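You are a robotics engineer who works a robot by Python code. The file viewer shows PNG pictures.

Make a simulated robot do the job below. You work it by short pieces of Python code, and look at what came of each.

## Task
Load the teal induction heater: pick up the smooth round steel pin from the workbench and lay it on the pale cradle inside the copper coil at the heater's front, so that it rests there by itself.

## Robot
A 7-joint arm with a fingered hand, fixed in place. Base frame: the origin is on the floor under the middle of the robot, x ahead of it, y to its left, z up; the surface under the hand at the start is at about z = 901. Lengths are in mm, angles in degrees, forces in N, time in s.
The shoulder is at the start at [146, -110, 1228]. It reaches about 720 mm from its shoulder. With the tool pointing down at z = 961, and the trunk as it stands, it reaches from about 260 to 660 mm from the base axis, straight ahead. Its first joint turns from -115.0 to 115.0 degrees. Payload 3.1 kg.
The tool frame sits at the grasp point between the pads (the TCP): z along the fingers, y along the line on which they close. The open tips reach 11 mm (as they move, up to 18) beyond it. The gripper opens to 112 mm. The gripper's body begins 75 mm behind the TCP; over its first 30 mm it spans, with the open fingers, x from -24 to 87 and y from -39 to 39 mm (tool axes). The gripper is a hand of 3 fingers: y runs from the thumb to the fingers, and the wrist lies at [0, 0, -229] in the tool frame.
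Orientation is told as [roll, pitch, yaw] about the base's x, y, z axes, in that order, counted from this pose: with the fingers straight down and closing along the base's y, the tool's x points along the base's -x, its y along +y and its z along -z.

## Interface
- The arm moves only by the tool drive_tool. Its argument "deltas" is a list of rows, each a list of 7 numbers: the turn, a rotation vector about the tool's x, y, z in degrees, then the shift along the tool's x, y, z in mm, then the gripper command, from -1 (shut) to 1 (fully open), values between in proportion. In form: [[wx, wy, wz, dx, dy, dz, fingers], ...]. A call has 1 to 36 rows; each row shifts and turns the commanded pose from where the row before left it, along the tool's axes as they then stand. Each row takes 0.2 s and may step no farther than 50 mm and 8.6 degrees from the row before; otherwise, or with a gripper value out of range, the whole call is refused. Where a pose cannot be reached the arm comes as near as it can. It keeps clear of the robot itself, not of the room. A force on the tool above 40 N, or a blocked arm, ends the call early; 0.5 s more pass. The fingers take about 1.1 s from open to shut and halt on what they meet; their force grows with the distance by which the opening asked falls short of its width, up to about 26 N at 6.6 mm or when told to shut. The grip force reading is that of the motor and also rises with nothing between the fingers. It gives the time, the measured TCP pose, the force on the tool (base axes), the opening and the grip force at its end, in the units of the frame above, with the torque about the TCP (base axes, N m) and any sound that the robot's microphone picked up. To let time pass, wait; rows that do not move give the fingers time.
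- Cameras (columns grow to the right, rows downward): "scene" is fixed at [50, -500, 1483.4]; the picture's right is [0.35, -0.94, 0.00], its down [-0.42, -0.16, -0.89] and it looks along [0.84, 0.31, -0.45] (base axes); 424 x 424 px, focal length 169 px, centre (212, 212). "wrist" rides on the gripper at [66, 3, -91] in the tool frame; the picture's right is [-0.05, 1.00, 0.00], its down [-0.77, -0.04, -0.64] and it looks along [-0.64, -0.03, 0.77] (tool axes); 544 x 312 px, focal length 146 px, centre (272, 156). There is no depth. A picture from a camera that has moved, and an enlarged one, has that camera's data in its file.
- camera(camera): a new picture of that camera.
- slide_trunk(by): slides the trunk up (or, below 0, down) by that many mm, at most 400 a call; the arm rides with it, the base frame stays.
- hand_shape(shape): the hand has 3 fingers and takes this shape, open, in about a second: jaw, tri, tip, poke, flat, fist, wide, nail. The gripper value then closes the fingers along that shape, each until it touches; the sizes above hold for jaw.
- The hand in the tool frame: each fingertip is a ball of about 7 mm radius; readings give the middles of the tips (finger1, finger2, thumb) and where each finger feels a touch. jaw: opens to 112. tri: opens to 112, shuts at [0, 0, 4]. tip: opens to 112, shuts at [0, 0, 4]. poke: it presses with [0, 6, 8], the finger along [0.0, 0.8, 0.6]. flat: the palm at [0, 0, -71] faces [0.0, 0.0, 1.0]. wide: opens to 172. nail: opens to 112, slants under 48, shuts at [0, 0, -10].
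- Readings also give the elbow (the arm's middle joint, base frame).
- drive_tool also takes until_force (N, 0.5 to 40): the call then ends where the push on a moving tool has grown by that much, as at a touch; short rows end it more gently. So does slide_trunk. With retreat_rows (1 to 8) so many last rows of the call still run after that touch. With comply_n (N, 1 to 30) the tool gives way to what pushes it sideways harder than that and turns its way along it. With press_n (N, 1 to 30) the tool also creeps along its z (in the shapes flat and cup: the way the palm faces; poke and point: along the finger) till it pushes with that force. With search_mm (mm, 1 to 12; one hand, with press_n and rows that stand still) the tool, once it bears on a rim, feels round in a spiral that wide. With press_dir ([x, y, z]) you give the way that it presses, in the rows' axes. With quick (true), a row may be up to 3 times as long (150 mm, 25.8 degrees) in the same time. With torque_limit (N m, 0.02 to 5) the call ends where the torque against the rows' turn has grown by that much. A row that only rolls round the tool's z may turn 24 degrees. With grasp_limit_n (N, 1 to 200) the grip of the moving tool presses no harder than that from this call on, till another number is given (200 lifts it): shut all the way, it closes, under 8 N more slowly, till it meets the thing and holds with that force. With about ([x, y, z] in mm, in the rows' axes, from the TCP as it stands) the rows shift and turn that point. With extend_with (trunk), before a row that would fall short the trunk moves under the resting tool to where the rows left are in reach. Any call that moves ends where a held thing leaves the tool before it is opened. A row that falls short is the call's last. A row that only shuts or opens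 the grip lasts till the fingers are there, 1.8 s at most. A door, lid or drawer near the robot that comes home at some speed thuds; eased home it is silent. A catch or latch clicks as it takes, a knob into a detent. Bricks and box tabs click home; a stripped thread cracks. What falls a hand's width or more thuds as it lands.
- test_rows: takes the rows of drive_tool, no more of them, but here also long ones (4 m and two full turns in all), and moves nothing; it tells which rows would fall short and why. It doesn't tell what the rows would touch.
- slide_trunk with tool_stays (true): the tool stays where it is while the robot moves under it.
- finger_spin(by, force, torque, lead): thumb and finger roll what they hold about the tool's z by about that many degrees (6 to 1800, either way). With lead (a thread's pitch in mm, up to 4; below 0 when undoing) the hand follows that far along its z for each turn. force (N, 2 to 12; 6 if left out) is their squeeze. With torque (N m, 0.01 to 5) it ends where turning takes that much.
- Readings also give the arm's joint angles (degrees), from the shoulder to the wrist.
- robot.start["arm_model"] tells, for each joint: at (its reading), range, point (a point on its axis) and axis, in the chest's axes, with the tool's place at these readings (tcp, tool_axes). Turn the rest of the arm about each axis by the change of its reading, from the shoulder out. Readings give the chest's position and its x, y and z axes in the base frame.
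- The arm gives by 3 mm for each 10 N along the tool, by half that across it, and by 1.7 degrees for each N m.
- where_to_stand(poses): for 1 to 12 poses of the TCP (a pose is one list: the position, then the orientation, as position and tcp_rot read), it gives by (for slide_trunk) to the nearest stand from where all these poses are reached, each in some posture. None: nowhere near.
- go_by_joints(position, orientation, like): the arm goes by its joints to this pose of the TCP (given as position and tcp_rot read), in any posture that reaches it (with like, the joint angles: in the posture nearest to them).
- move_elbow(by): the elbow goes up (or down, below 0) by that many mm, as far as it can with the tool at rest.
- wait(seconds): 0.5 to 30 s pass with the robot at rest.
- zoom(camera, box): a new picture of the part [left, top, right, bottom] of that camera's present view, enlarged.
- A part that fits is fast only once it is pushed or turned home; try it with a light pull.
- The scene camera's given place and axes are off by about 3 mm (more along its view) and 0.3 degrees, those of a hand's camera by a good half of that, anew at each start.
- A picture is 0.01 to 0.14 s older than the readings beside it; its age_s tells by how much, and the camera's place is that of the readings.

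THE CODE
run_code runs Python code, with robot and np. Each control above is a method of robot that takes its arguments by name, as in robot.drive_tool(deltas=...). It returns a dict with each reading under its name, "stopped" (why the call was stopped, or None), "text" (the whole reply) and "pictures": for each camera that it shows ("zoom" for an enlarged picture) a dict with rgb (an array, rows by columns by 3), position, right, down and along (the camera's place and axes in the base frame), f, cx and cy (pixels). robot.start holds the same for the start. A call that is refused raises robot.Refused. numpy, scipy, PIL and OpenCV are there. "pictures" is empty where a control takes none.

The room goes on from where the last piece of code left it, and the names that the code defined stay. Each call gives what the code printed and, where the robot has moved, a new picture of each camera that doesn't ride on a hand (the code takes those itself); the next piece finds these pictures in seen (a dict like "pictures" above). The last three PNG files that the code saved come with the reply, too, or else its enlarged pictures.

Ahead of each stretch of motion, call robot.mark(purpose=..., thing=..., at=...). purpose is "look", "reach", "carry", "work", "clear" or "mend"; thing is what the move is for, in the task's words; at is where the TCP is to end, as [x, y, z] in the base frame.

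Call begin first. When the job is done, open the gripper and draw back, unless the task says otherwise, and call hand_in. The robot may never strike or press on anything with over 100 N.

Request:
begin()

```text
The code runs in /workdir/runs/start0.
time: 0.0
position: [463.2, -207.1, 1197.5]
tcp_rot: [0.0, 0.1, 0.0]
ft_force: [-0.4, 0.1, 0.5]
moment: [-0.02, 0.01, -0.01]
opening: 112.3
grip_force: 0.1
shape: jaw
fingertips: [[9.7, 62.4, 5.2], [-10.2, 61.6, 4.9], [0.6, -62.6, 3.0]]
joint angles: [52.1, -35.3, 17.4, 89.8, 0.0, 72.8, -106.8]
elbow: [244.1, -140.6, 1459.7]
trunk travel left (down, up): [-825.0, 165.0]
chest position: [1.4, -1.7, 1248.4]
chest axes: [[1.0, -0.0002, -0.0011], [0.0002, 1.0, 0.0004], [0.0011, -0.0004, 1.0]]
at 0 s; pictures: scene
```

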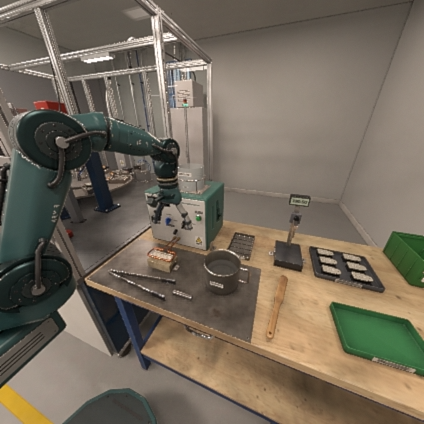

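```python
from PIL import Image
import json
def save(p,name,scale=1):
    im=Image.fromarray(p['rgb'])
    if scale!=1: im=im.resize((int(im.width*scale),int(im.height*scale)),Image.LANCZOS)
    im.save(name)
def info(p): return {k:(np.round(v,4).tolist() if k!='rgb' else v.shape) for k,v in p.items() if k in('rgb','position','right','down','along','f','cx','cy')}
print(robot.start.keys())
print(robot.start['arm_model'])
z1=robot.zoom(camera='scene',box=[100,200,220,320])['pictures']['zoom']; print(info(z1)); save(z1,'z1.png',2)
w0=robot.camera(camera='wrist')['pictures']['wrist']; print(info(w0)); save(w0,'w0.png',2)
z2=robot.zoom(camera='scene',box=[130,215,200,285])['pictures']['zoom']; print(info(z2)); save(z2,'z2.png',2)
```

```text
dict_keys(['stopped', 'text', 'time', 'position', 'tcp_rot', 'ft_force', 'moment', 'opening', 'grip_force', 'shape', 'fingertips', 'joint angles', 'elbow', 'trunk travel left (down, up)', 'chest position', 'chest axes', 'pictures', 'arm_model'])
{'at': [52.1, -35.28, 17.44, 89.77, -0.01, 72.79, -106.78], 'range': [[-112.0, 112.0], [-135.0, 135.0], [-18.0, 155.0], [2.0, 147.0], [-164.0, 164.0], [-115.0, 115.0], [-172.0, 172.0]], 'point': [[58.7, 0.5, -99.8], [144.6, -110.0, -19.7], [144.6, -110.0, 0.3], [242.4, -139.5, 215.1], [318.4, -162.5, 225.6], [459.7, -205.2, 180.1], [459.7, -205.2, 110.1]], 'axis': [[0.0011, -0.0004, -1.0], [0.0011, -0.0004, -1.0], [0.2893, 0.9572, -0.0001], [0.2893, 0.9572, -0.0001], [0.9147, -0.2765, -0.2947], [0.2893, 0.9572, -0.0002], [0.001, -0.0006, -1.0]], 'slides': [False, False, False, False, False, False, False], 'tcp': [459.9, -205.3, -48.7], 'tool_axes': [[-1.0, 0.0006, -0.001], [0.0006, 1.0, -0.0006], [0.001, -0.0006, -1.0]]}
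{'position': [50.0, -500.0, 1483.4], 'right': [0.3511, -0.9363, 0.0], 'down': [-0.4211, -0.1579, -0.8931], 'along': [0.8363, 0.3136, -0.4498], 'f': 597.9, 'cx': 395.7, 'cy': 42.4, 'rgb': (424, 424, 3)}
{'position': [398.0, -202.9, 1288.6], 'right': [0.0483, 0.9989, 0.0022], 'down': [0.7712, -0.0386, 0.6354], 'along': [0.6347, -0.0291, -0.7722], 'f': 145.6, 'cx': 272.0, 'cy': 156.0, 'rgb': (312, 544, 3)}
{'position': [50.0, -500.0, 1483.4], 'right': [0.3511, -0.9363, 0.0], 'down': [-0.4211, -0.1579, -0.8931], 'along': [0.8363, 0.3136, -0.4498], 'f': 1024.9, 'cx': 496.7, 'cy': -18.2, 'rgb': (424, 424, 3)}
at 0 s; pictures: z1.png, w0.png, z2.png
```

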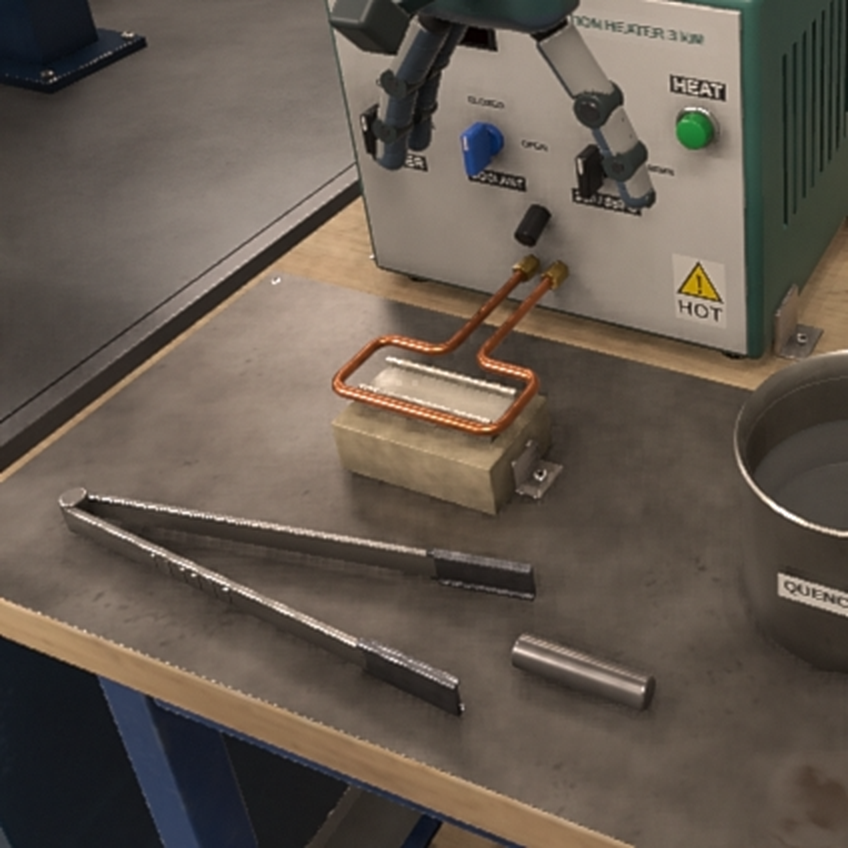

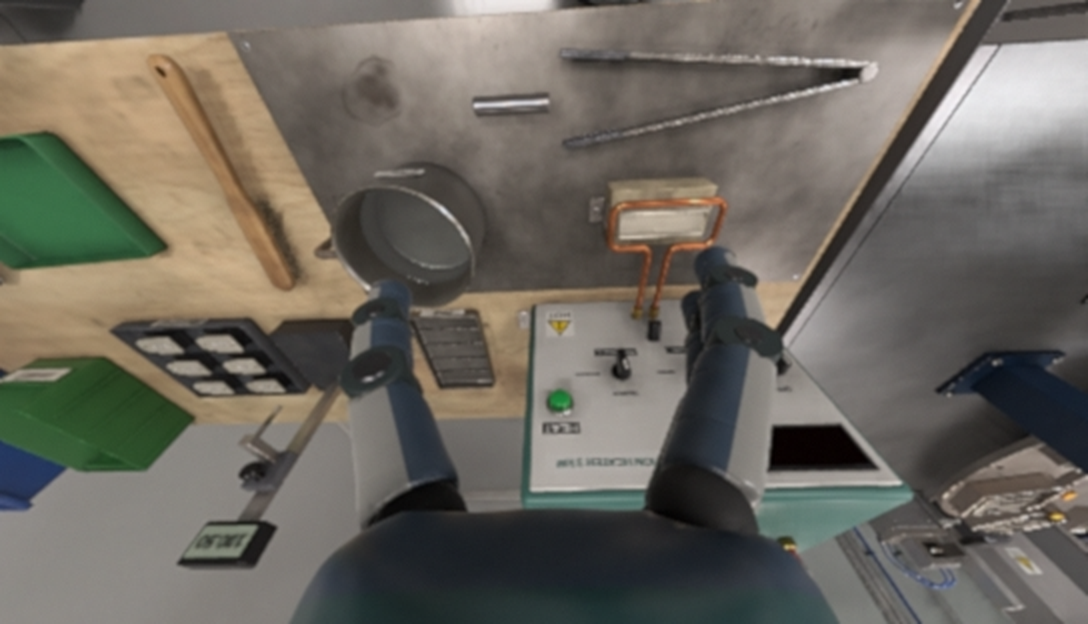

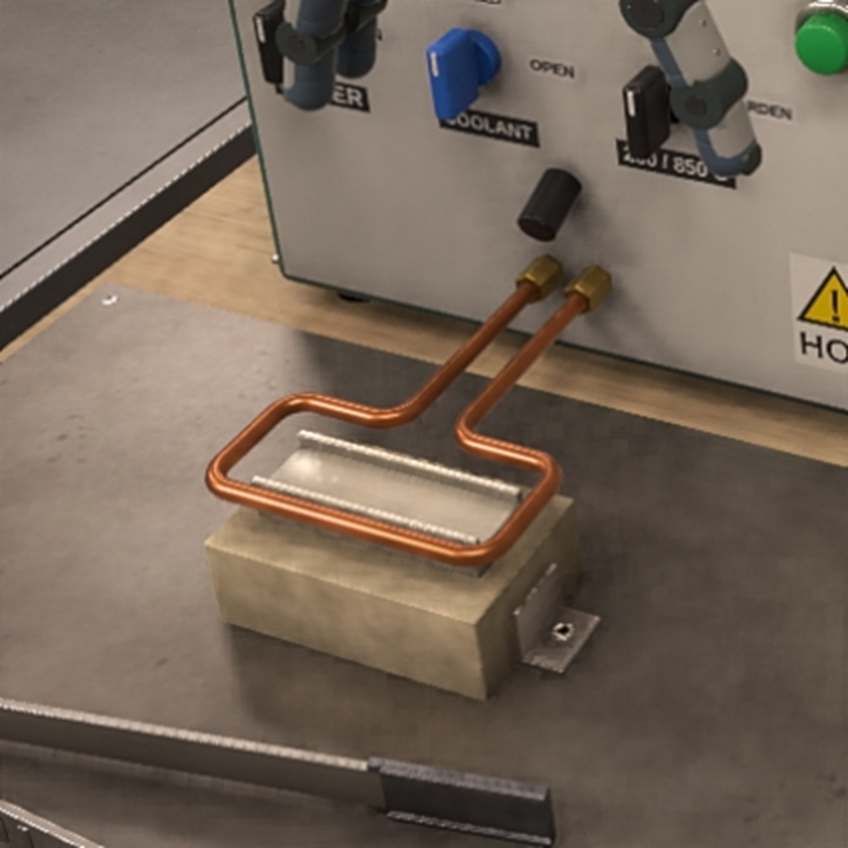

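```python
wz1=robot.zoom(camera='wrist',box=[290,80,380,170])['pictures']['zoom']; print(info(wz1)); save(wz1,'wz1.png',2)
wz2=robot.zoom(camera='wrist',box=[225,20,305,100])['pictures']['zoom']; print(info(wz2)); save(wz2,'wz2.png',2)
z3=robot.zoom(camera='scene',box=[155,270,205,320])['pictures']['zoom']; print(info(z3)); save(z3,'z3.png',2)
```

```text
{'position': [398.0, -202.9, 1288.6], 'right': [0.0483, 0.9989, 0.0022], 'down': [0.7712, -0.0386, 0.6354], 'along': [0.6347, -0.0291, -0.7722], 'f': 504.8, 'cx': 53.6, 'cy': 263.5, 'rgb': (312, 544, 3)}
{'position': [398.0, -202.9, 1288.6], 'right': [0.0483, 0.9989, 0.0022], 'down': [0.7712, -0.0386, 0.6354], 'along': [0.6347, -0.0291, -0.7722], 'f': 567.9, 'cx': 299.3, 'cy': 530.4, 'rgb': (312, 544, 3)}
{'position': [50.0, -500.0, 1483.4], 'right': [0.3511, -0.9363, 0.0], 'down': [-0.4211, -0.1579, -0.8931], 'along': [0.8363, 0.3136, -0.4498], 'f': 1434.9, 'cx': 483.4, 'cy': -491.8, 'rgb': (424, 424, 3)}
at 0 s; pictures: wz1.png, wz2.png, z3.png
```

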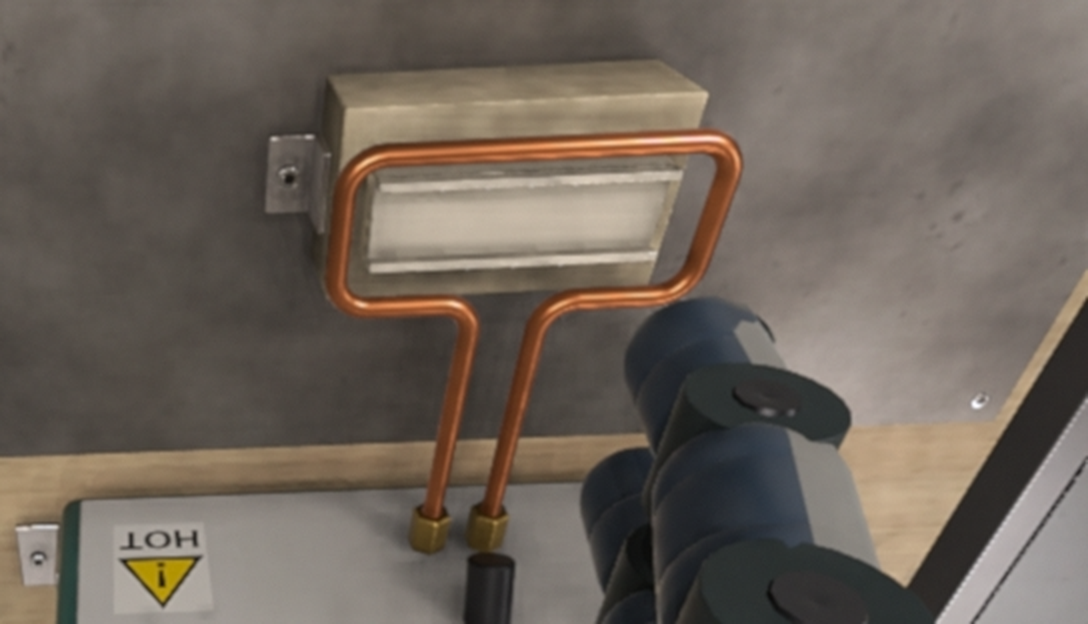

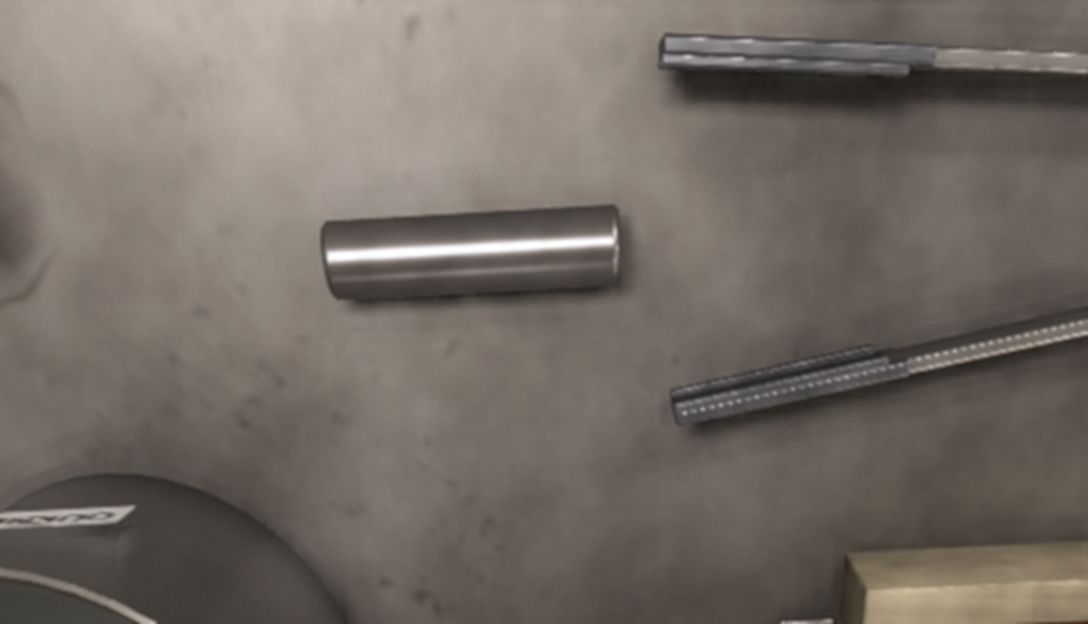

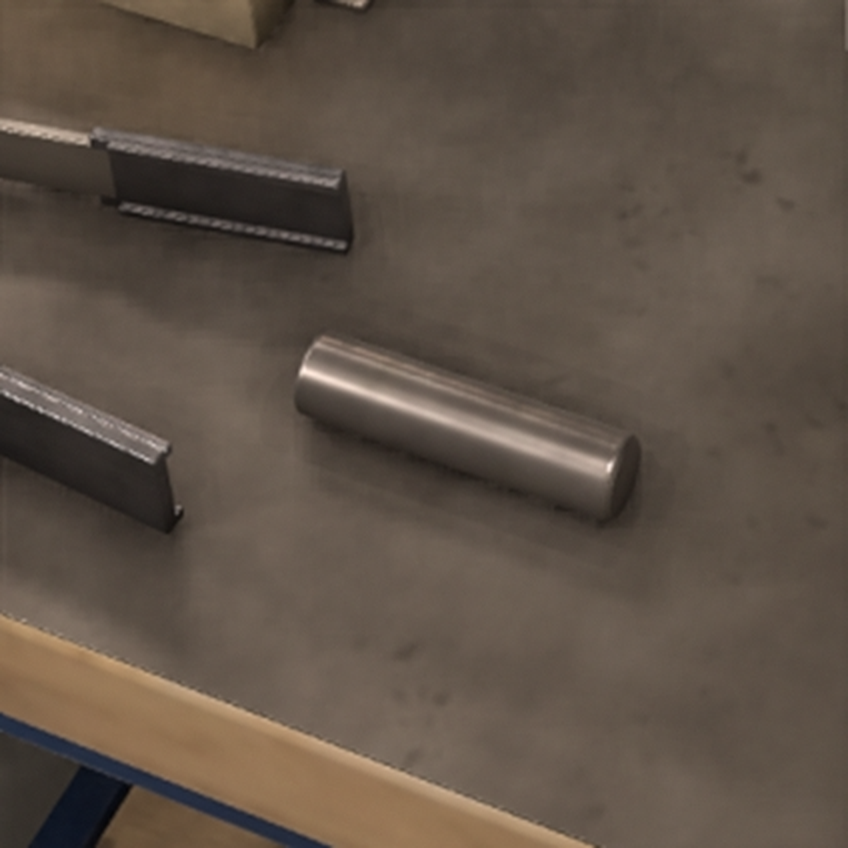

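```python
def ray(p,u,v,s=2):
    u=u/s; v=v/s
    d=np.array(p['along'])+np.array(p['right'])*(u-p['cx'])/p['f']+np.array(p['down'])*(v-p['cy'])/p['f']
    return np.array(p['position'],float), d/np.linalg.norm(d)
def tri(*rs):
    A=np.zeros((3,3));b=np.zeros(3)
    for o,d in rs:
        M=np.eye(3)-np.outer(d,d);A+=M;b+=M@o
    x=np.linalg.solve(A,b)
    return np.round(x,1),[round(float(np.linalg.norm(np.cross(x-o,d))),1) for o,d in rs]
def atz(r,z):
    o,d=r; return np.round(o+d*(z-o[2])/d[2],1)
def proj(p,X,s=2):
    q=np.array(X,float)-np.array(p['position'])
    a=q@np.array(p['along'])
    return np.array([ (p['cx']+p['f']*(q@np.array(p['right']))/a)*s,(p['cy']+p['f']*(q@np.array(p['down']))/a)*s])
print('pin -y end',tri(ray(z3,624,477),ray(wz2,326,260)))
print('pin +y end',tri(ray(z3,312,375),ray(wz2,618,246)))
print('cradle far +y',tri(ray(z2,301,434),ray(wz1,656,256)))
print('cradle far -y',tri(ray(z2,520,492),ray(wz1,371,268)))
print('cradle near +y',tri(ray(z2,254,480),ray(wz1,682,175)))
print('cradle near -y',tri(ray(z2,477,541),ray(wz1,380,188)))
print('brick top near +y',tri(ray(z2,206,544),ray(wz1,708,93)))
print('brick top near -y',tri(ray(z2,476,623),ray(wz1,345,108)))
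print('brick bot near -y',tri(ray(z2,487,697),ray(wz1,328,77)))
print('brick bot near +y',tri(ray(z2,224,622),ray(wz1,659,60)))
print('screw',tri(ray(z2,563,630),ray(wz1,289,175)))
print('mat screw',tri(ray(z2,110,299),ray(wz1,980,402)))
print('coil near +y',tri(ray(z2,216,482),ray(wz1,727,145)))
print('coil near -y',tri(ray(z2,484,553),ray(wz1,355,164)))
print('coil far -y',tri(ray(z2,549,465),ray(wz1,342,300)))
print('coil far +y',tri(ray(z2,292,404),ray(wz1,688,286)))
print('coil bend +y',tri(ray(z2,398,415),ray(wz1,548,308)))
print('coil bend -y',tri(ray(z2,464,436),ray(wz1,464,312)))
print('nut',tri(ray(z2,541,277),ray(wz1,488,527)),tri(ray(z2,590,288),ray(wz1,431,529)))
print('tong tips',tri(ray(z3,343,174),ray(wz2,678,412)),tri(ray(z3,166,453),ray(wz2,664,45)))
```

```text
pin -y end (array([ 422.7, -278.8,  903. ]), [0.5, 0.5])
pin +y end (array([ 423.6, -197.4,  898.7]), [0.8, 0.8])
cradle far +y (array([565.5,  -8.3, 940.3]), [0.8, 0.8])
cradle far -y (array([ 562.4, -113.5,  945.3]), [0.9, 0.9])
cradle near +y (array([535.7,  -8.5, 940.6]), [0.5, 0.5])
cradle near -y (array([ 532.4, -114.1,  946.5]), [1.0, 1.0])
brick top near +y (array([5.141e+02, 8.000e-01, 9.234e+02]), [0.1, 0.1])
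brick top near -y (array([ 510.7, -125.3,  929.4]), [0.7, 0.7])
brick bot near -y (array([ 511.1, -124.7,  891.6]), [0.6, 0.6])
brick bot near +y (array([5.139e+02, 7.000e-01, 8.830e+02]), [0.0, 0.0])
screw (array([ 544.4, -138.1,  899.1]), [0.6, 0.6])
mat screw (array([685.1, 212.3, 869. ]), [0.3, 0.3])
coil near +y (array([ 5.240e+02, -4.000e-01,  9.466e+02]), [0.0, 0.0])
coil near -y (array([ 520.9, -125.4,  954.2]), [0.8, 0.8])
coil far -y (array([ 567.2, -125.6,  958.8]), [1.5, 1.5])
coil far +y (array([577.1,   5.2, 942.9]), [0.3, 0.3])
coil bend +y (array([578. , -48.3, 952.2]), [1.2, 1.2])
coil bend -y (array([579.8, -77.6, 948.8]), [1.2, 1.2])
nut (array([682.3, -50. , 951. ]), [1.5, 1.5]) (array([681.8, -74.9, 951.6]), [1.3, 1.3])
tong tips (array([ 462.9, -182.5,  916.4]), [0.2, 0.2]) (array([ 383.7, -185.7,  915.6]), [0.4, 0.4])
at 0 s; pictures: none, as the robot has not moved
```

```python
z4=robot.zoom(camera='scene',box=[144,243,180,279])['pictures']['zoom']; print(info(z4)); save(z4,'z4.png',2)
wz3=robot.zoom(camera='wrist',box=[290,86,374,134])['pictures']['zoom']; print(info(wz3)); save(wz3,'wz3.png',2)
z5=robot.zoom(camera='scene',box=[140,165,210,235])['pictures']['zoom']; print(info(z5)); save(z5,'z5.png',2)
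print(robot.start['text'])
```

```text
{'position': [50.0, -500.0, 1483.4], 'right': [0.3511, -0.9363, 0.0], 'down': [-0.4211, -0.1579, -0.8931], 'along': [0.8363, 0.3136, -0.4498], 'f': 1992.9, 'cx': 800.9, 'cy': -365.1, 'rgb': (424, 424, 3)}
{'position': [398.0, -202.9, 1288.6], 'right': [0.0483, 0.9989, 0.0022], 'down': [0.7712, -0.0386, 0.6354], 'along': [0.6347, -0.0291, -0.7722], 'f': 943.0, 'cx': -116.6, 'cy': 453.9, 'rgb': (312, 544, 3)}
{'position': [50.0, -500.0, 1483.4], 'right': [0.3511, -0.9363, 0.0], 'down': [-0.4211, -0.1579, -0.8931], 'along': [0.8363, 0.3136, -0.4498], 'f': 1024.9, 'cx': 436.1, 'cy': 284.7, 'rgb': (424, 424, 3)}
time: 0.0
position: [463.2, -207.1, 1197.5]
tcp_rot: [0.0, 0.1, 0.0]
ft_force: [-0.4, 0.1, 0.5]
moment: [-0.02, 0.01, -0.01]
opening: 112.3
grip_force: 0.1
shape: jaw
fingertips: [[9.7, 62.4, 5.2], [-10.2, 61.6, 4.9], [0.6, -62.6, 3.0]]
joint angles: [52.1, -35.3, 17.4, 89.8, 0.0, 72.8, -106.8]
elbow: [244.1, -140.6, 1459.7]
trunk travel left (down, up): [-825.0, 165.0]
chest position: [1.4, -1.7, 1248.4]
chest axes: [[1.0, -0.0002, -0.0011], [0.0002, 1.0, 0.0004], [0.0011, -0.0004, 1.0]]
at 0 s; pictures: z4.png, wz3.png, z5.png
```

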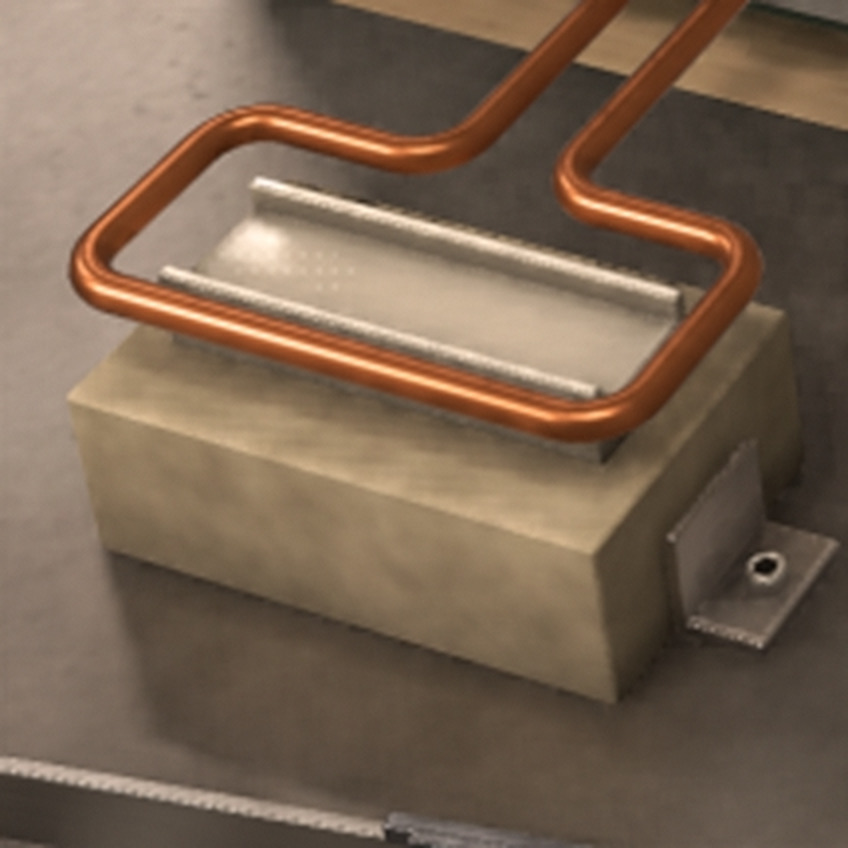

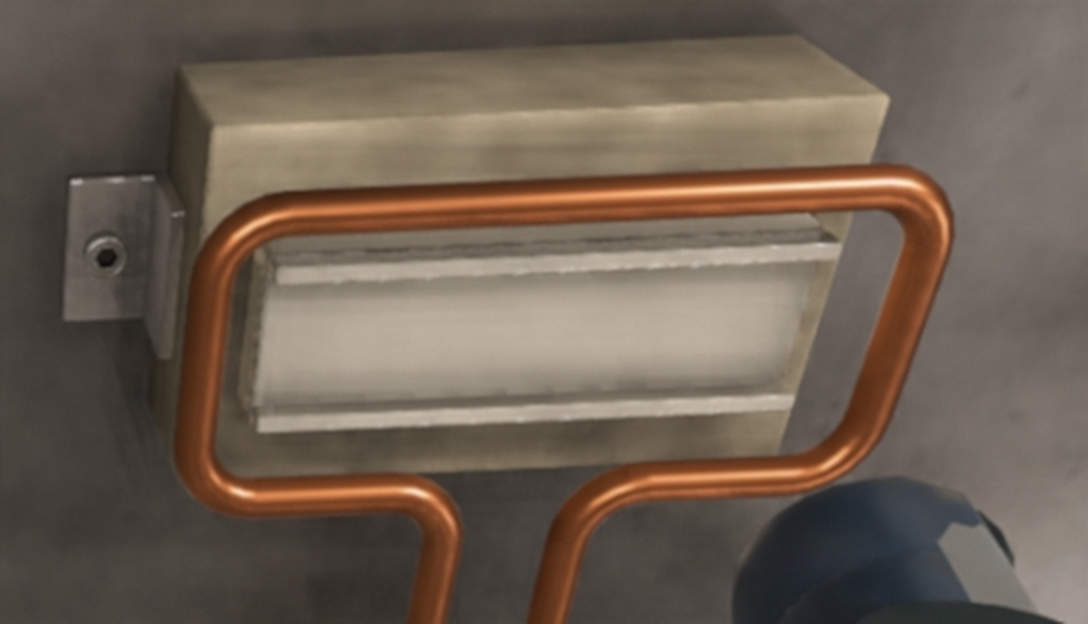

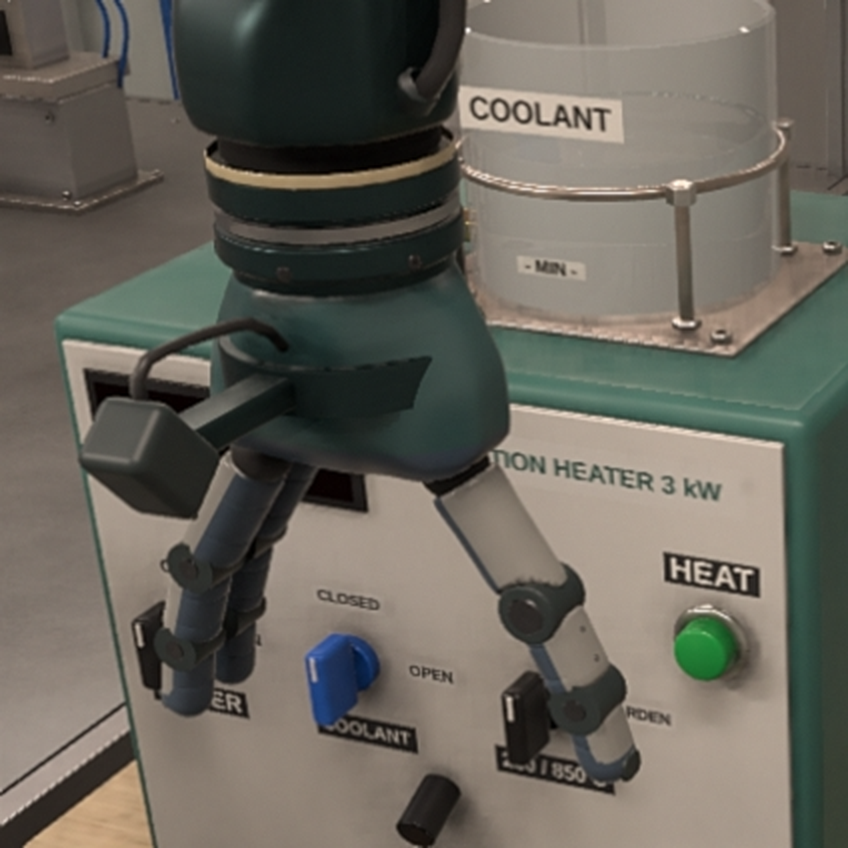

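```python
from scipy.optimize import least_squares
from scipy.spatial.transform import Rotation as Rot
def camfix(p,e):
    R=Rot.from_rotvec(np.radians(e[3:])).as_matrix()
    q=dict(p); q['position']=np.array(p['position'])+e[:3]
    for k in('right','down','along'): q[k]=R@np.array(p[k])
    return q
names='bx by th z0 Lb Wb Hb Lc Wo Wi Hf Hr Lk Wk Hk px py pth pL pR'.split()
x0=dict(bx=545,by=-65,th=0,z0=901,Lb=60,Wb=35,Hb=38,Lc=50,Wo=16,Wi=12,Hf=46,Hr=52,Lk=65,Wk=28,Hk=62,px=423,py=-238,pth=0,pL=40,pR=10)
def B(m,a,b,c):
    t=np.radians(m['th']); return np.array([m['bx']+a*np.cos(t)-b*np.sin(t),m['by']+a*np.sin(t)+b*np.cos(t),m['z0']+c])
def P(m,b):
    t=np.radians(m['pth']); return np.array([m['px']-b*np.sin(t),m['py']+b*np.cos(t),m['z0']+m['pR']])
def linedist(p,A,Bb,uv):
    a=proj(p,A);b=proj(p,Bb);d=(b-a)/np.linalg.norm(b-a); q=np.array(uv)-a
    return d[0]*q[1]-d[1]*q[0]
def raydist(p,A,Bb,uv):
    o,d=ray(p,*uv); e=(Bb-A)/np.linalg.norm(Bb-A); n=np.cross(d,e); n/=np.linalg.norm(n); return abs((o-A)@n)
def res(x,ret=False):
    m=dict(zip(names,x[:len(names)])); es=x[len(names):len(names)+6]; ew=x[len(names)+6:len(names)+12]
    S4=camfix(z4,es);S3=camfix(z3,es);S2=camfix(z2,es);W3=camfix(wz3,ew);W2=camfix(wz2,ew);W1=camfix(wz1,ew)
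    r=[]
    def o(p,X,uv,s=2.): r.extend((proj(p,X)-uv)/s)
    Lb,Wb,Hb,Lc,Wo,Wi,Hf,Hr,Lk,Wk,Hk=[m[k] for k in 'Lb Wb Hb Lc Wo Wi Hf Hr Lk Wk Hk'.split()]
    o(S4,B(m,-Wb,Lb,Hb),(68,400));o(W3,B(m,-Wb,Lb,Hb),(889,97))
    o(S4,B(m,-Wb,-Lb,Hb),(594,553));o(W3,B(m,-Wb,-Lb,Hb),(214,126))
    o(S4,B(m,-Wb,-Lb,0),(615,703));o(W3,B(m,-Wb,-Lb,0),(179,67))
    o(S4,B(m,-Wb,Lb,0),(107,549));o(W3,B(m,-Wb,Lb,0),(799,35))
    o(S4,B(m,Wb,-Lb,Hb),(786,310))
    r.append(linedist(W3,B(m,Wb,-Lb,Hb),B(m,Wb,Lb,Hb),(520,469))/2)
    o(W3,B(m,-Wo,Lc,Hr),(840,242));o(W3,B(m,-Wi,Lc,Hr),(835,258));o(W3,B(m,-Wo,-Lc,Hr),(277,267));o(W3,B(m,-Wi,-Lc,Hr),(276,284))
    o(W3,B(m,Wi,-Lc,Hr),(258,417));o(W3,B(m,Wo,-Lc,Hr),(257,432));o(W3,B(m,Wi,Lc,Hr),(795,394));o(W3,B(m,Wo,Lc,Hr),(792,408))
    o(S4,B(m,Wo,Lc,Hr),(259,177));o(S4,B(m,Wi,Lc,Hr),(251,186));o(S4,B(m,Wo,-Lc,Hr),(683,290));o(S4,B(m,Wi,-Lc,Hr),(677,300))
    o(S4,B(m,-Wi,Lc,Hr),(167,266));o(S4,B(m,-Wo,Lc,Hr),(159,275));o(S4,B(m,-Wi,-Lc,Hr),(601,387))
    o(S4,B(m,-Wo,-Lc,Hb),(603,464),4);o(S4,B(m,-Wo,Lc,Hb),(175,341),4)
    o(S4,B(m,Wi,Lc,Hf),(254,213),4);o(S4,B(m,Wi,-Lc,Hf),(679,322),4)
    # coil centre lines
    c=[B(m,-Wk,-Lk,Hk),B(m,-Wk,Lk,Hk),B(m,Wk,Lk,Hk),B(m,Wk,-Lk,Hk)]
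    for p,i,j,uv in [(W3,0,1,(400,207)),(W3,0,1,(800,188)),(W3,1,2,(904,320)),(W3,2,3,(730,478)),(W3,2,3,(320,496)),(W3,3,0,(201,370)),
                     (S4,0,1,(200,320)),(S4,0,1,(480,402)),(S4,1,2,(158,192)),(S4,2,3,(340,138)),(S4,2,3,(650,221)),(S4,3,0,(692,345))]:
        r.append(linedist(p,c[i],c[j],uv)/2)
    A_,B_=P(m,-m['pL']),P(m,m['pL'])
    o(S3,A_,(624,477),3);o(W2,A_,(326,260),3);o(S3,B_,(314,375),4);o(W2,B_,(618,246),3)
    for p,uv in [(W2,(350,220)),(W2,(590,206)),(W2,(350,298)),(W2,(590,287)),(S3,(350,340)),(S3,(600,423)),(S3,(330,424)),(S3,(580,512))]:
        r.append((raydist(p,A_,B_,uv)-m['pR'])/0.4)
    ms=np.array([x[-2],x[-1],m['z0']+1.5]); o(S2,ms,(110,299));o(W1,ms,(980,402))
    r.extend(es[:3]/3);r.extend(es[3:]/0.3);r.extend(ew[:3]/1.7);r.extend(ew[3:]/0.2);r.append((m['z0']-901)/2)
    return np.array(r)
x=np.r_[[x0[k] for k in names],np.zeros(12),660,190]
sol=least_squares(res,x)
cov=np.linalg.inv(sol.jac.T@sol.jac); sd=np.sqrt(np.diag(cov))
M=dict(zip(names,sol.x))
for i,k in enumerate(names): print(k,round(sol.x[i],2),'+-',round(sd[i],2))
print(np.round(sol.x[len(names):],2)); print(np.round(sol.fun,1), sol.cost)
```

```text
bx 542.49 +- 2.19
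by -68.09 +- 2.18
th -0.0 +- 0.2
z0 899.73 +- 1.75
Lb 59.54 +- 0.33
Wb 34.99 +- 0.23
Hb 38.7 +- 0.41
Lc 49.7 +- 0.28
Wo 15.64 +- 0.17
Wi 12.86 +- 0.15
Hf 50.51 +- 0.82
Hr 56.62 +- 0.43
Lk 62.55 +- 0.39
Wk 27.34 +- 0.21
Hk 60.86 +- 0.45
px 421.84 +- 1.85
py -238.86 +- 1.86
pth -0.09 +- 0.29
pL 39.77 +- 0.45
pR 8.83 +- 0.14
[ 2.7200e+00  9.4000e-01  4.5000e-01  3.0000e-01  9.0000e-02 -2.8000e-01
 -8.7000e-01 -3.0000e-01  7.7000e-01 -1.1000e-01  7.0000e-02  9.0000e-02
  6.6056e+02  1.7938e+02]
[ 0.4 -0.8 -0.3 -0.8 -0.8 -0.6  0.5  0.9  0.8  0.4 -0.2 -0.7 -1.8 -1.1
 -1.2  0.1  0.5  0.2 -0.2  1.2  0.3  1.3  0.1  0.3  0.8 -0.2 -0.   0.3
  0.5 -0.1 -0.1 -0.3  0.3 -1.   0.3  0.1  0.5 -0.2  0.2 -0.1  0.5 -0.9
  0.1  0.7  0.4  0.1  0.4  0.3  0.   0.4  1.2 -0.1  1.3  0.3 -0.7 -0.1
  0.6  0.5  0.4 -0.6  0.1 -0.2  0.4  0.3 -1.2  0.4 -0.6  0.3 -0.1  0.4
  0.8  0.7  0.3  0.1 -0.8 -0.2 -0.4 -0.3 -0.  -0.4  0.8 -0.6  0.4  0.2
  0.2  0.8 -0.1  0.5 -0.4  0.9  0.3  0.2  1.   0.3 -0.9 -0.5 -0.2  0.5
 -0.5  0.4  0.4 -0.6] 17.986844964240017
at 0 s; pictures: none, as the robot has not moved
```

```python
es=sol.x[len(names):len(names)+6]; ew=sol.x[len(names)+6:len(names)+12]
z6=robot.zoom(camera='scene',box=[190,235,260,305])['pictures']['zoom']; save(z6,'z6.png',2)
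W0=camfix(w0,ew)
for z in (980,1000,1020):
    print(z,[atz(ray(W0,*uv),z).tolist() for uv in [(395,186),(472,250),(332,235),(440,200)]])
print('nut',tri(ray(camfix(z2,es),541,277),ray(camfix(wz1,ew),488,527)))
print('peg',tri(ray(camfix(z2,es),537,221),ray(camfix(wz1,ew),491,560)))
R0=np.diag([-1.,1,-1])
def Rof(rpy): return Rot.from_euler('xyz',rpy,degrees=True).as_matrix()@R0
def gcmd(op): return float(np.clip(op/56.15-1,-1,1))
def rows_from(p0,Rs,poses):
    rows=[];p=np.array(p0,float);R=Rs
    for (q,Rq,g) in poses:
        w=Rot.from_matrix(R.T@Rq).as_rotvec(degrees=True); d=R.T@(np.array(q)-p)
        rows.append([*map(float,w),*map(float,d),float(g)]); p=np.array(q,float);R=Rq
    return rows
def ease(t): return 0.5*(t*t*(3-2*t))+0.5*t
def line(p0,Ra,p1,Rb,n,g0,g1,ez=ease):
    rv=Rot.from_matrix(Ra.T@Rb).as_rotvec(); out=[]
    for i in range(1,n+1):
        s=ez(i/n); out.append((np.array(p0)+(np.array(p1)-np.array(p0))*s,Ra@Rot.from_rotvec(rv*s).as_matrix(),g0+(g1-g0)*s))
    return out
st=robot.start
p0=np.array(st['position']);Ra=Rof(st['tcp_rot']);Rg=Rof([0,0,-90])
rows=rows_from(p0,Ra,line(p0,Ra,[422,-239,965],Rg,14,1,gcmd(40)))
print(np.round(rows,1))
print(robot.test_rows(deltas=rows)['text'])
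print(robot.where_to_stand(poses=[[422,-239,915,0,0,-90],[542,-68,965,0,0,-90],[542,-68,1050,0,0,-90]])['text'])
```

```text
980 [[478.6, -358.2, 980.0], [553.1, -294.8, 980.0], [527.2, -448.9, 980.0], [494.5, -316.5, 980.0]]
1000 [[473.3, -348.2, 1000.0], [543.0, -288.9, 1000.0], [518.8, -433.0, 1000.0], [488.2, -309.2, 1000.0]]
1020 [[468.0, -338.2, 1020.0], [532.9, -282.9, 1020.0], [510.4, -417.1, 1020.0], [481.9, -301.8, 1020.0]]
nut (array([674. , -56. , 961.3]), [0.4, 0.4])
peg (array([ 650.8,  -73.4, 1008.7]), [1.0, 1.0])
[[-0.  -0.   3.9  1.8 -1.4 10.   0.9]
 [-0.  -0.   5.1  2.2 -1.9 13.1  0.9]
 [-0.  -0.   6.   2.4 -2.5 15.6  0.8]
 [-0.  -0.   6.8  2.4 -3.1 17.6  0.7]
 [-0.  -0.   7.4  2.2 -3.7 19.2  0.6]
 [-0.  -0.   7.8  1.7 -4.2 20.2  0.5]
 [-0.  -0.   8.   1.2 -4.5 20.7  0.4]
 [-0.  -0.   8.   0.6 -4.6 20.7  0.2]
 [-0.  -0.   7.8 -0.1 -4.5 20.2  0.1]
 [-0.  -0.   7.4 -0.6 -4.2 19.2  0. ]
 [-0.  -0.   6.8 -1.1 -3.8 17.6 -0.1]
 [-0.  -0.   6.  -1.4 -3.2 15.6 -0.2]
 [-0.  -0.   5.1 -1.4 -2.6 13.  -0.2]
 [-0.  -0.   3.9 -1.2 -1.9 10.  -0.3]]
every row is in reach
fingertips at the last pose, as now bent (base frame): [[482.0, -228.0, 961.0], [482.0, -248.0, 961.0], [357.0, -238.0, 962.0]]
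by: 0.0
at 0 s; pictures: scene, z6.png
```

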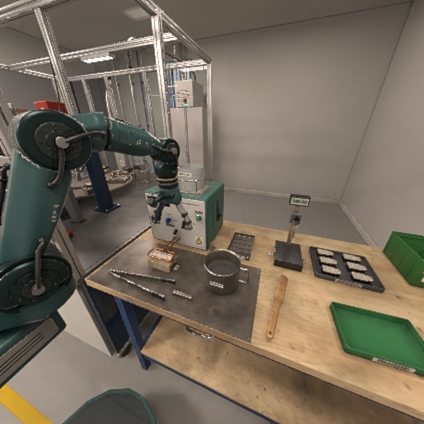

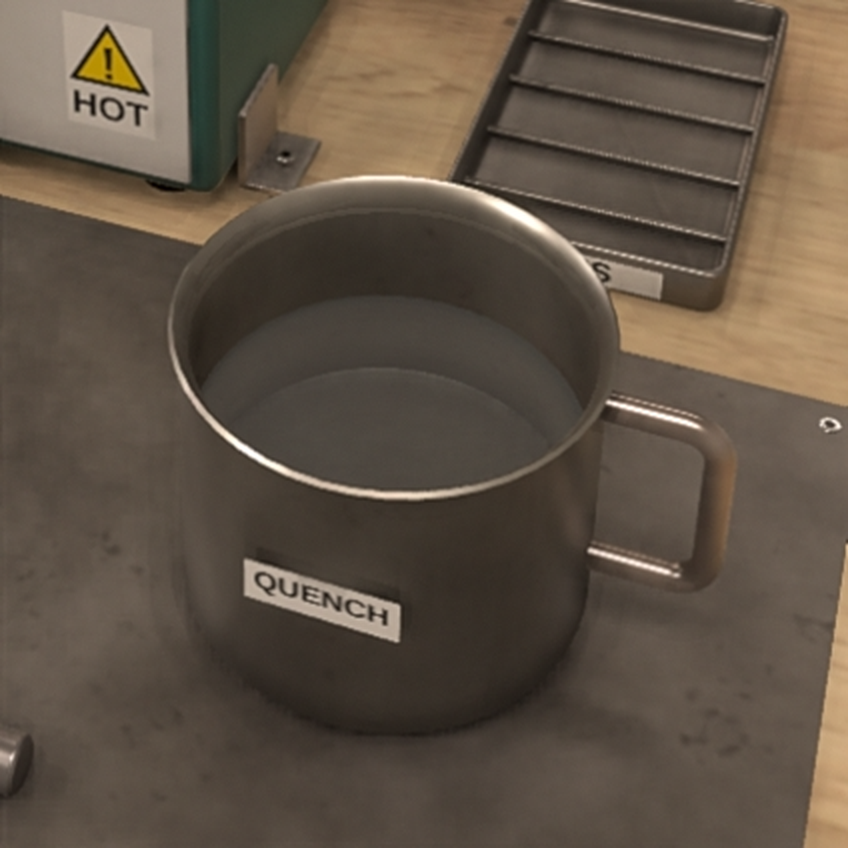

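```python
robot.mark(purpose='reach',thing='steel pin',at=[422,-239,915])
rows=rows_from(p0,Ra,line(p0,Ra,[422,-239,960],Rg,14,1,gcmd(38)))
r1=robot.drive_tool(deltas=rows); print(r1['text'])
w1=robot.camera(camera='wrist')['pictures']['wrist']; print(info(w1)); save(w1,'w1.png',2)
w1z=robot.zoom(camera='wrist',box=[202,80,342,160])['pictures']['zoom']; print(info(w1z)); save(w1z,'w1z.png',2)
s1=robot.zoom(camera='scene',box=[150,240,215,305])['pictures']['zoom']; print(info(s1)); save(s1,'s1.png',2)
```

```text
time: 3.9
position: [419.8, -238.0, 960.7]
tcp_rot: [-0.1, 0.2, -89.9]
ft_force: [0.2, 0.1, -0.4]
moment: [0.01, -0.02, 0.04]
opening: 37.2
grip_force: 0.0
shape: jaw
fingertips: [[9.9, 25.2, 4.5], [-10.0, 25.4, 4.2], [-0.4, -25.8, 4.5]]
joint angles: [49.4, -23.3, 44.5, 115.5, 0.5, 20.0, -26.7]
elbow: [322.3, -190.8, 1391.0]
joints allow a turn about the tool's z of: [210.0, -150.0]
trunk travel left (down, up): [-825.0, 165.0]
chest position: [1.6, -2.0, 1248.4]
chest axes: [[1.0, 0.0, -0.0013], [0.0, 1.0, 0.0006], [0.0013, -0.0006, 1.0]]
{'position': [424.4, -171.7, 1053.1], 'right': [0.999, -0.0444, -0.0024], 'down': [-0.0328, -0.7729, 0.6337], 'along': [-0.0299, -0.6329, -0.7736], 'f': 145.6, 'cx': 272.0, 'cy': 156.0, 'rgb': (312, 544, 3)}
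{'position': [424.4, -171.7, 1053.1], 'right': [0.999, -0.0444, -0.0024], 'down': [-0.0328, -0.7729, 0.6337], 'along': [-0.0299, -0.6329, -0.7736], 'f': 565.8, 'cx': 272.0, 'cy': 295.9, 'rgb': (312, 544, 3)}
{'position': [50.0, -500.0, 1483.4], 'right': [0.3511, -0.9363, 0.0], 'down': [-0.4211, -0.1579, -0.8931], 'along': [0.8363, 0.3136, -0.4498], 'f': 1103.7, 'cx': 404.4, 'cy': -182.6, 'rgb': (424, 424, 3)}
at 4 s; pictures: scene, w1.png, w1z.png, s1.png
```

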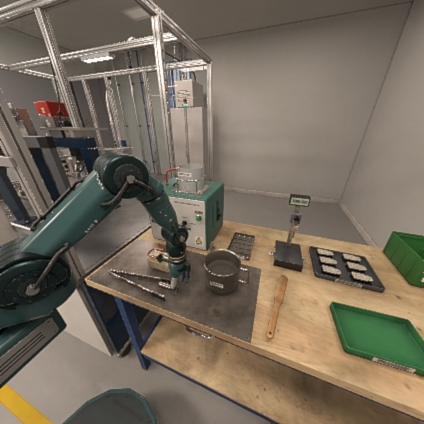

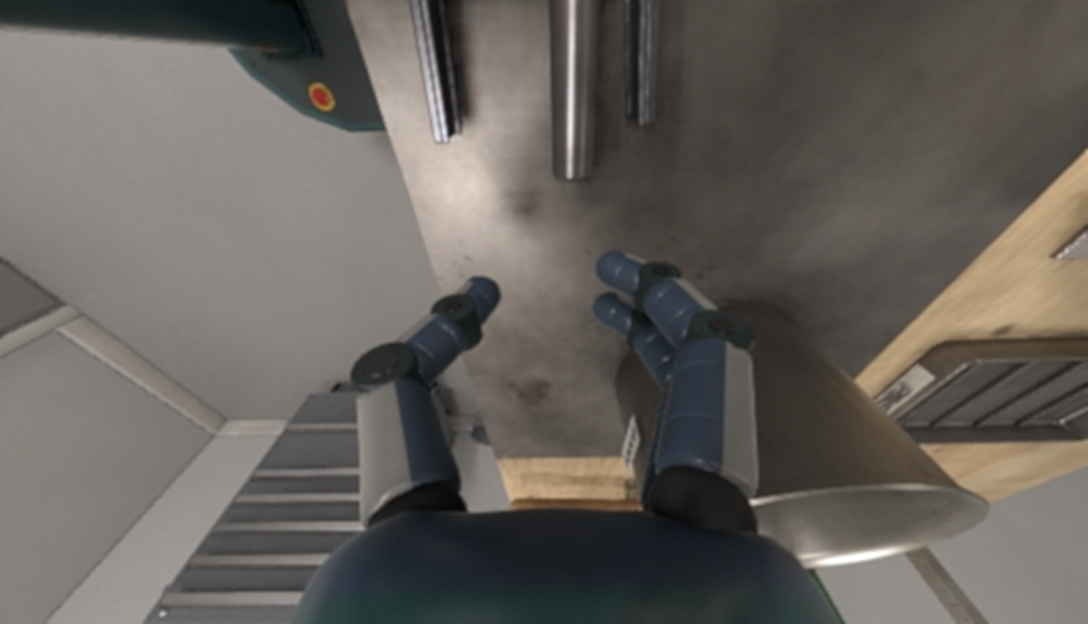

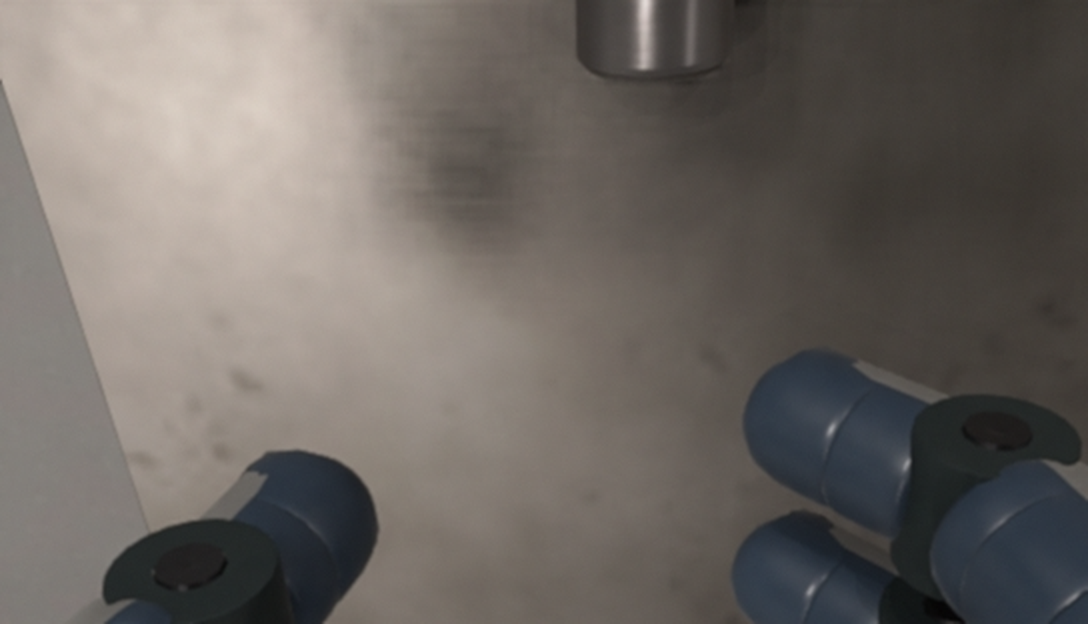

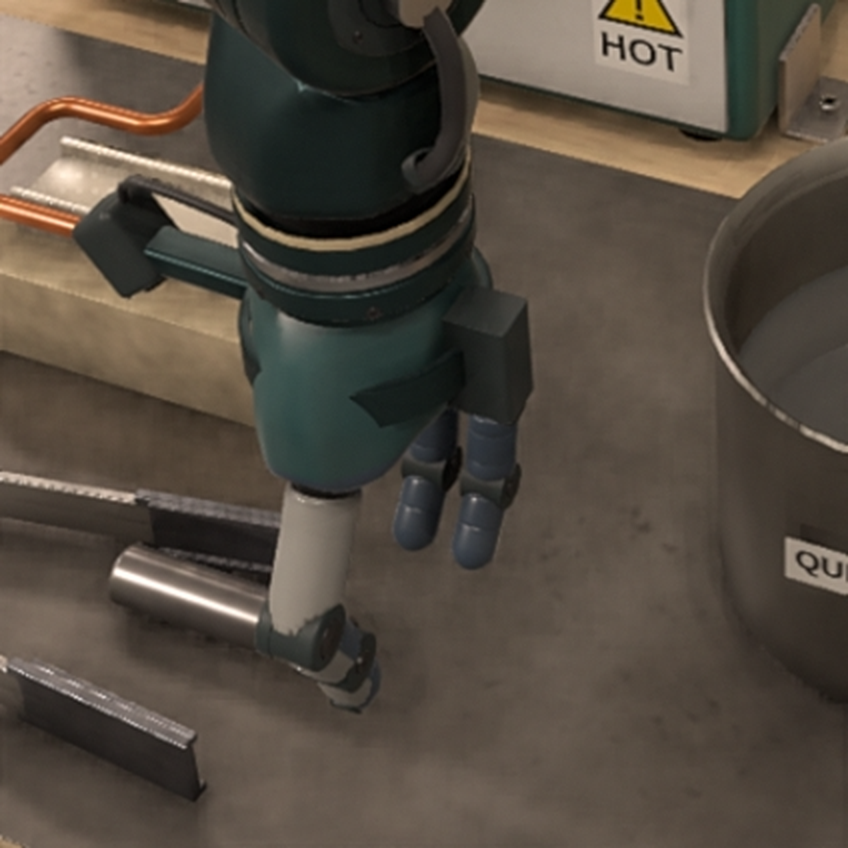

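```python
w1b=robot.zoom(camera='wrist',box=[190,0,364,100])['pictures']['zoom']; print(info(w1b)); save(w1b,'w1b.png',2)
s2=robot.zoom(camera='scene',box=[135,265,190,320])['pictures']['zoom']; print(info(s2)); save(s2,'s2.png',2)
S1=camfix(s1,es)
print('+y end',atz(ray(S1,128,575),909))
print('-y end',atz(ray(w1,572,178),909), atz(ray(w1,575,5),909))
print('tong tips',atz(ray(w1,443,142),917),atz(ray(w1,645,124),917), atz(ray(S1,192,738),917))
```

```text
{'position': [424.4, -171.7, 1053.1], 'right': [0.999, -0.0444, -0.0024], 'down': [-0.0328, -0.7729, 0.6337], 'along': [-0.0299, -0.6329, -0.7736], 'f': 454.3, 'cx': 256.4, 'cy': 486.7, 'rgb': (312, 544, 3)}
{'position': [50.0, -500.0, 1483.4], 'right': [0.3511, -0.9363, 0.0], 'down': [-0.4211, -0.1579, -0.8931], 'along': [0.8363, 0.3136, -0.4498], 'f': 1304.4, 'cx': 593.6, 'cy': -408.6, 'rgb': (424, 424, 3)}
+y end [ 434.4 -126.5  909. ]
-y end [ 435.4 -209.8  909. ] [ 435.5 -154.   909. ]
tong tips [ 381.9 -191.5  917. ] [ 463.2 -188.9  917. ] [ 387.8 -183.2  917. ]
at 4 s; pictures: w1b.png, s2.png
```

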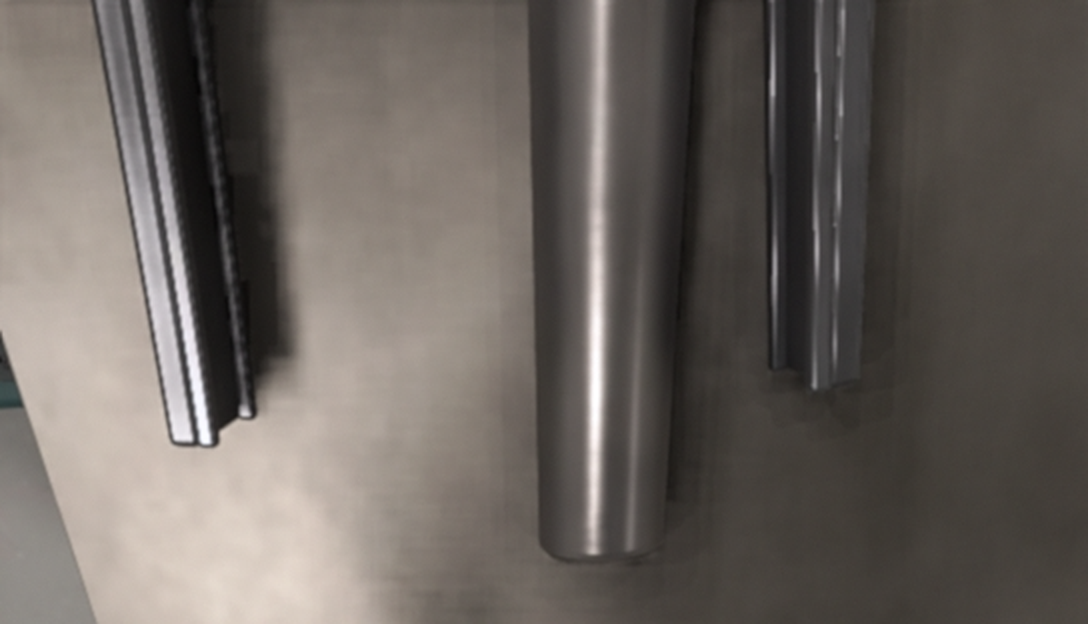

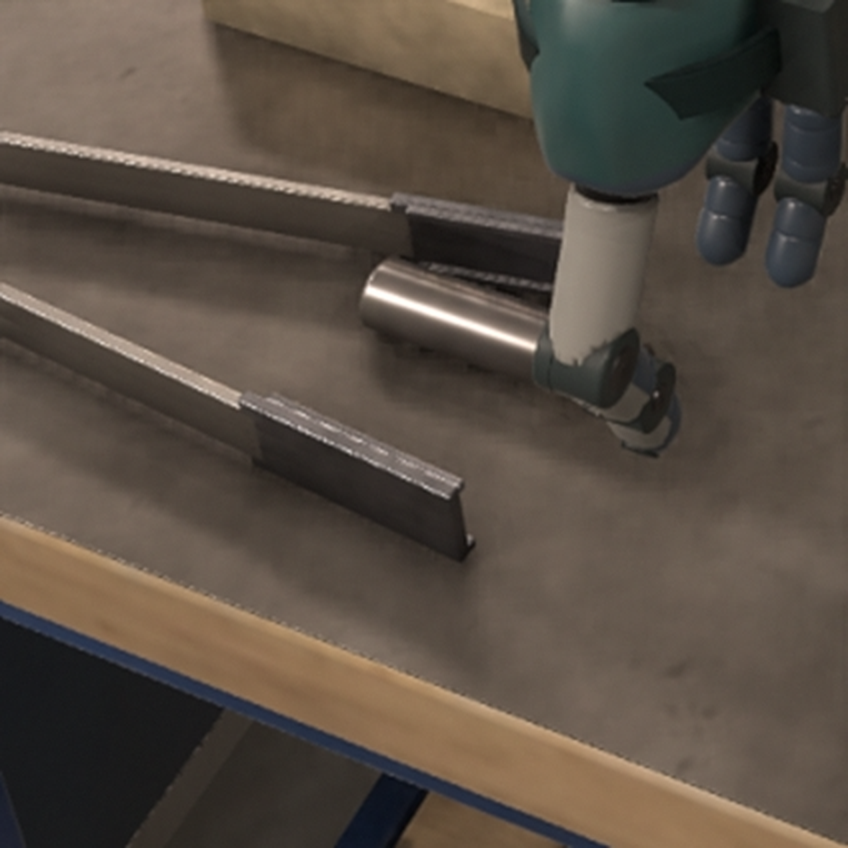

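```python
wa=robot.zoom(camera='wrist',box=[255,0,345,52])['pictures']['zoom']; save(wa,'wa.png',2)
wb=robot.zoom(camera='wrist',box=[255,45,345,97])['pictures']['zoom']; save(wb,'wb.png',2)
wc=robot.zoom(camera='wrist',box=[170,115,385,200])['pictures']['zoom']; save(wc,'wc.png',2)
S2=camfix(s2,es);S3=camfix(z3,es);W2=camfix(wz2,ew)
print('far jaw tip top inner',tri(ray(w1b,812,388),ray(S3,338,182),ray(W2,672,390)))
print('far jaw tip bottom inner',tri(ray(w1b,771,368),ray(S3,345,246)))
print('near jaw tip top outer',tri(ray(w1b,172,442),ray(S3,158,460),ray(W2,665,34)))
print('near jaw tip bottom inner',tri(ray(w1b,254,414),ray(S3,182,508)))
for z in (902,916,918,920):
    print(z,'top lip',[atz(ray(w1b,*uv),z).tolist() for uv in [(812,0),(810,388),(875,0),(858,382)]])
print('bot lip',[atz(ray(w1b,*uv),903).tolist() for uv in [(764,0),(770,368)]])
print('pin',[atz(ray(w1b,*uv),909).tolist() for uv in [(527,0),(696,0),(539,535),(664,535)]])
print('pin +y end',atz(ray(S2,378,293),909))
```

```text
far jaw tip top inner (array([ 455.8, -186.7,  929.5]), [2.1, 0.7, 2.2])
far jaw tip bottom inner (array([ 457.1, -186.9,  906.8]), [1.2, 1.2])
near jaw tip top outer (array([ 380.8, -188.1,  925.7]), [2.0, 0.5, 1.6])
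near jaw tip bottom inner (array([ 385.7, -189. ,  904. ]), [1.6, 1.6])
902 top lip [[459.1, -152.9, 902.0], [465.0, -190.8, 902.0], [466.3, -153.3, 902.0], [471.6, -190.4, 902.0]]
916 top lip [[455.9, -154.7, 916.0], [461.3, -189.0, 916.0], [462.5, -155.0, 916.0], [467.3, -188.6, 916.0]]
918 top lip [[455.5, -154.9, 918.0], [460.7, -188.8, 918.0], [461.9, -155.2, 918.0], [466.6, -188.4, 918.0]]
920 top lip [[455.0, -155.2, 920.0], [460.2, -188.5, 920.0], [461.3, -155.5, 920.0], [466.0, -188.1, 920.0]]
bot lip [[453.5, -152.8, 903.0], [458.9, -188.1, 903.0]]
pin [[426.5, -152.4, 909.0], [444.9, -153.2, 909.0], [426.4, -206.6, 909.0], [444.7, -207.4, 909.0]]
pin +y end [ 434.3 -125.2  909. ]
at 4 s; pictures: wa.png, wb.png, wc.png
```

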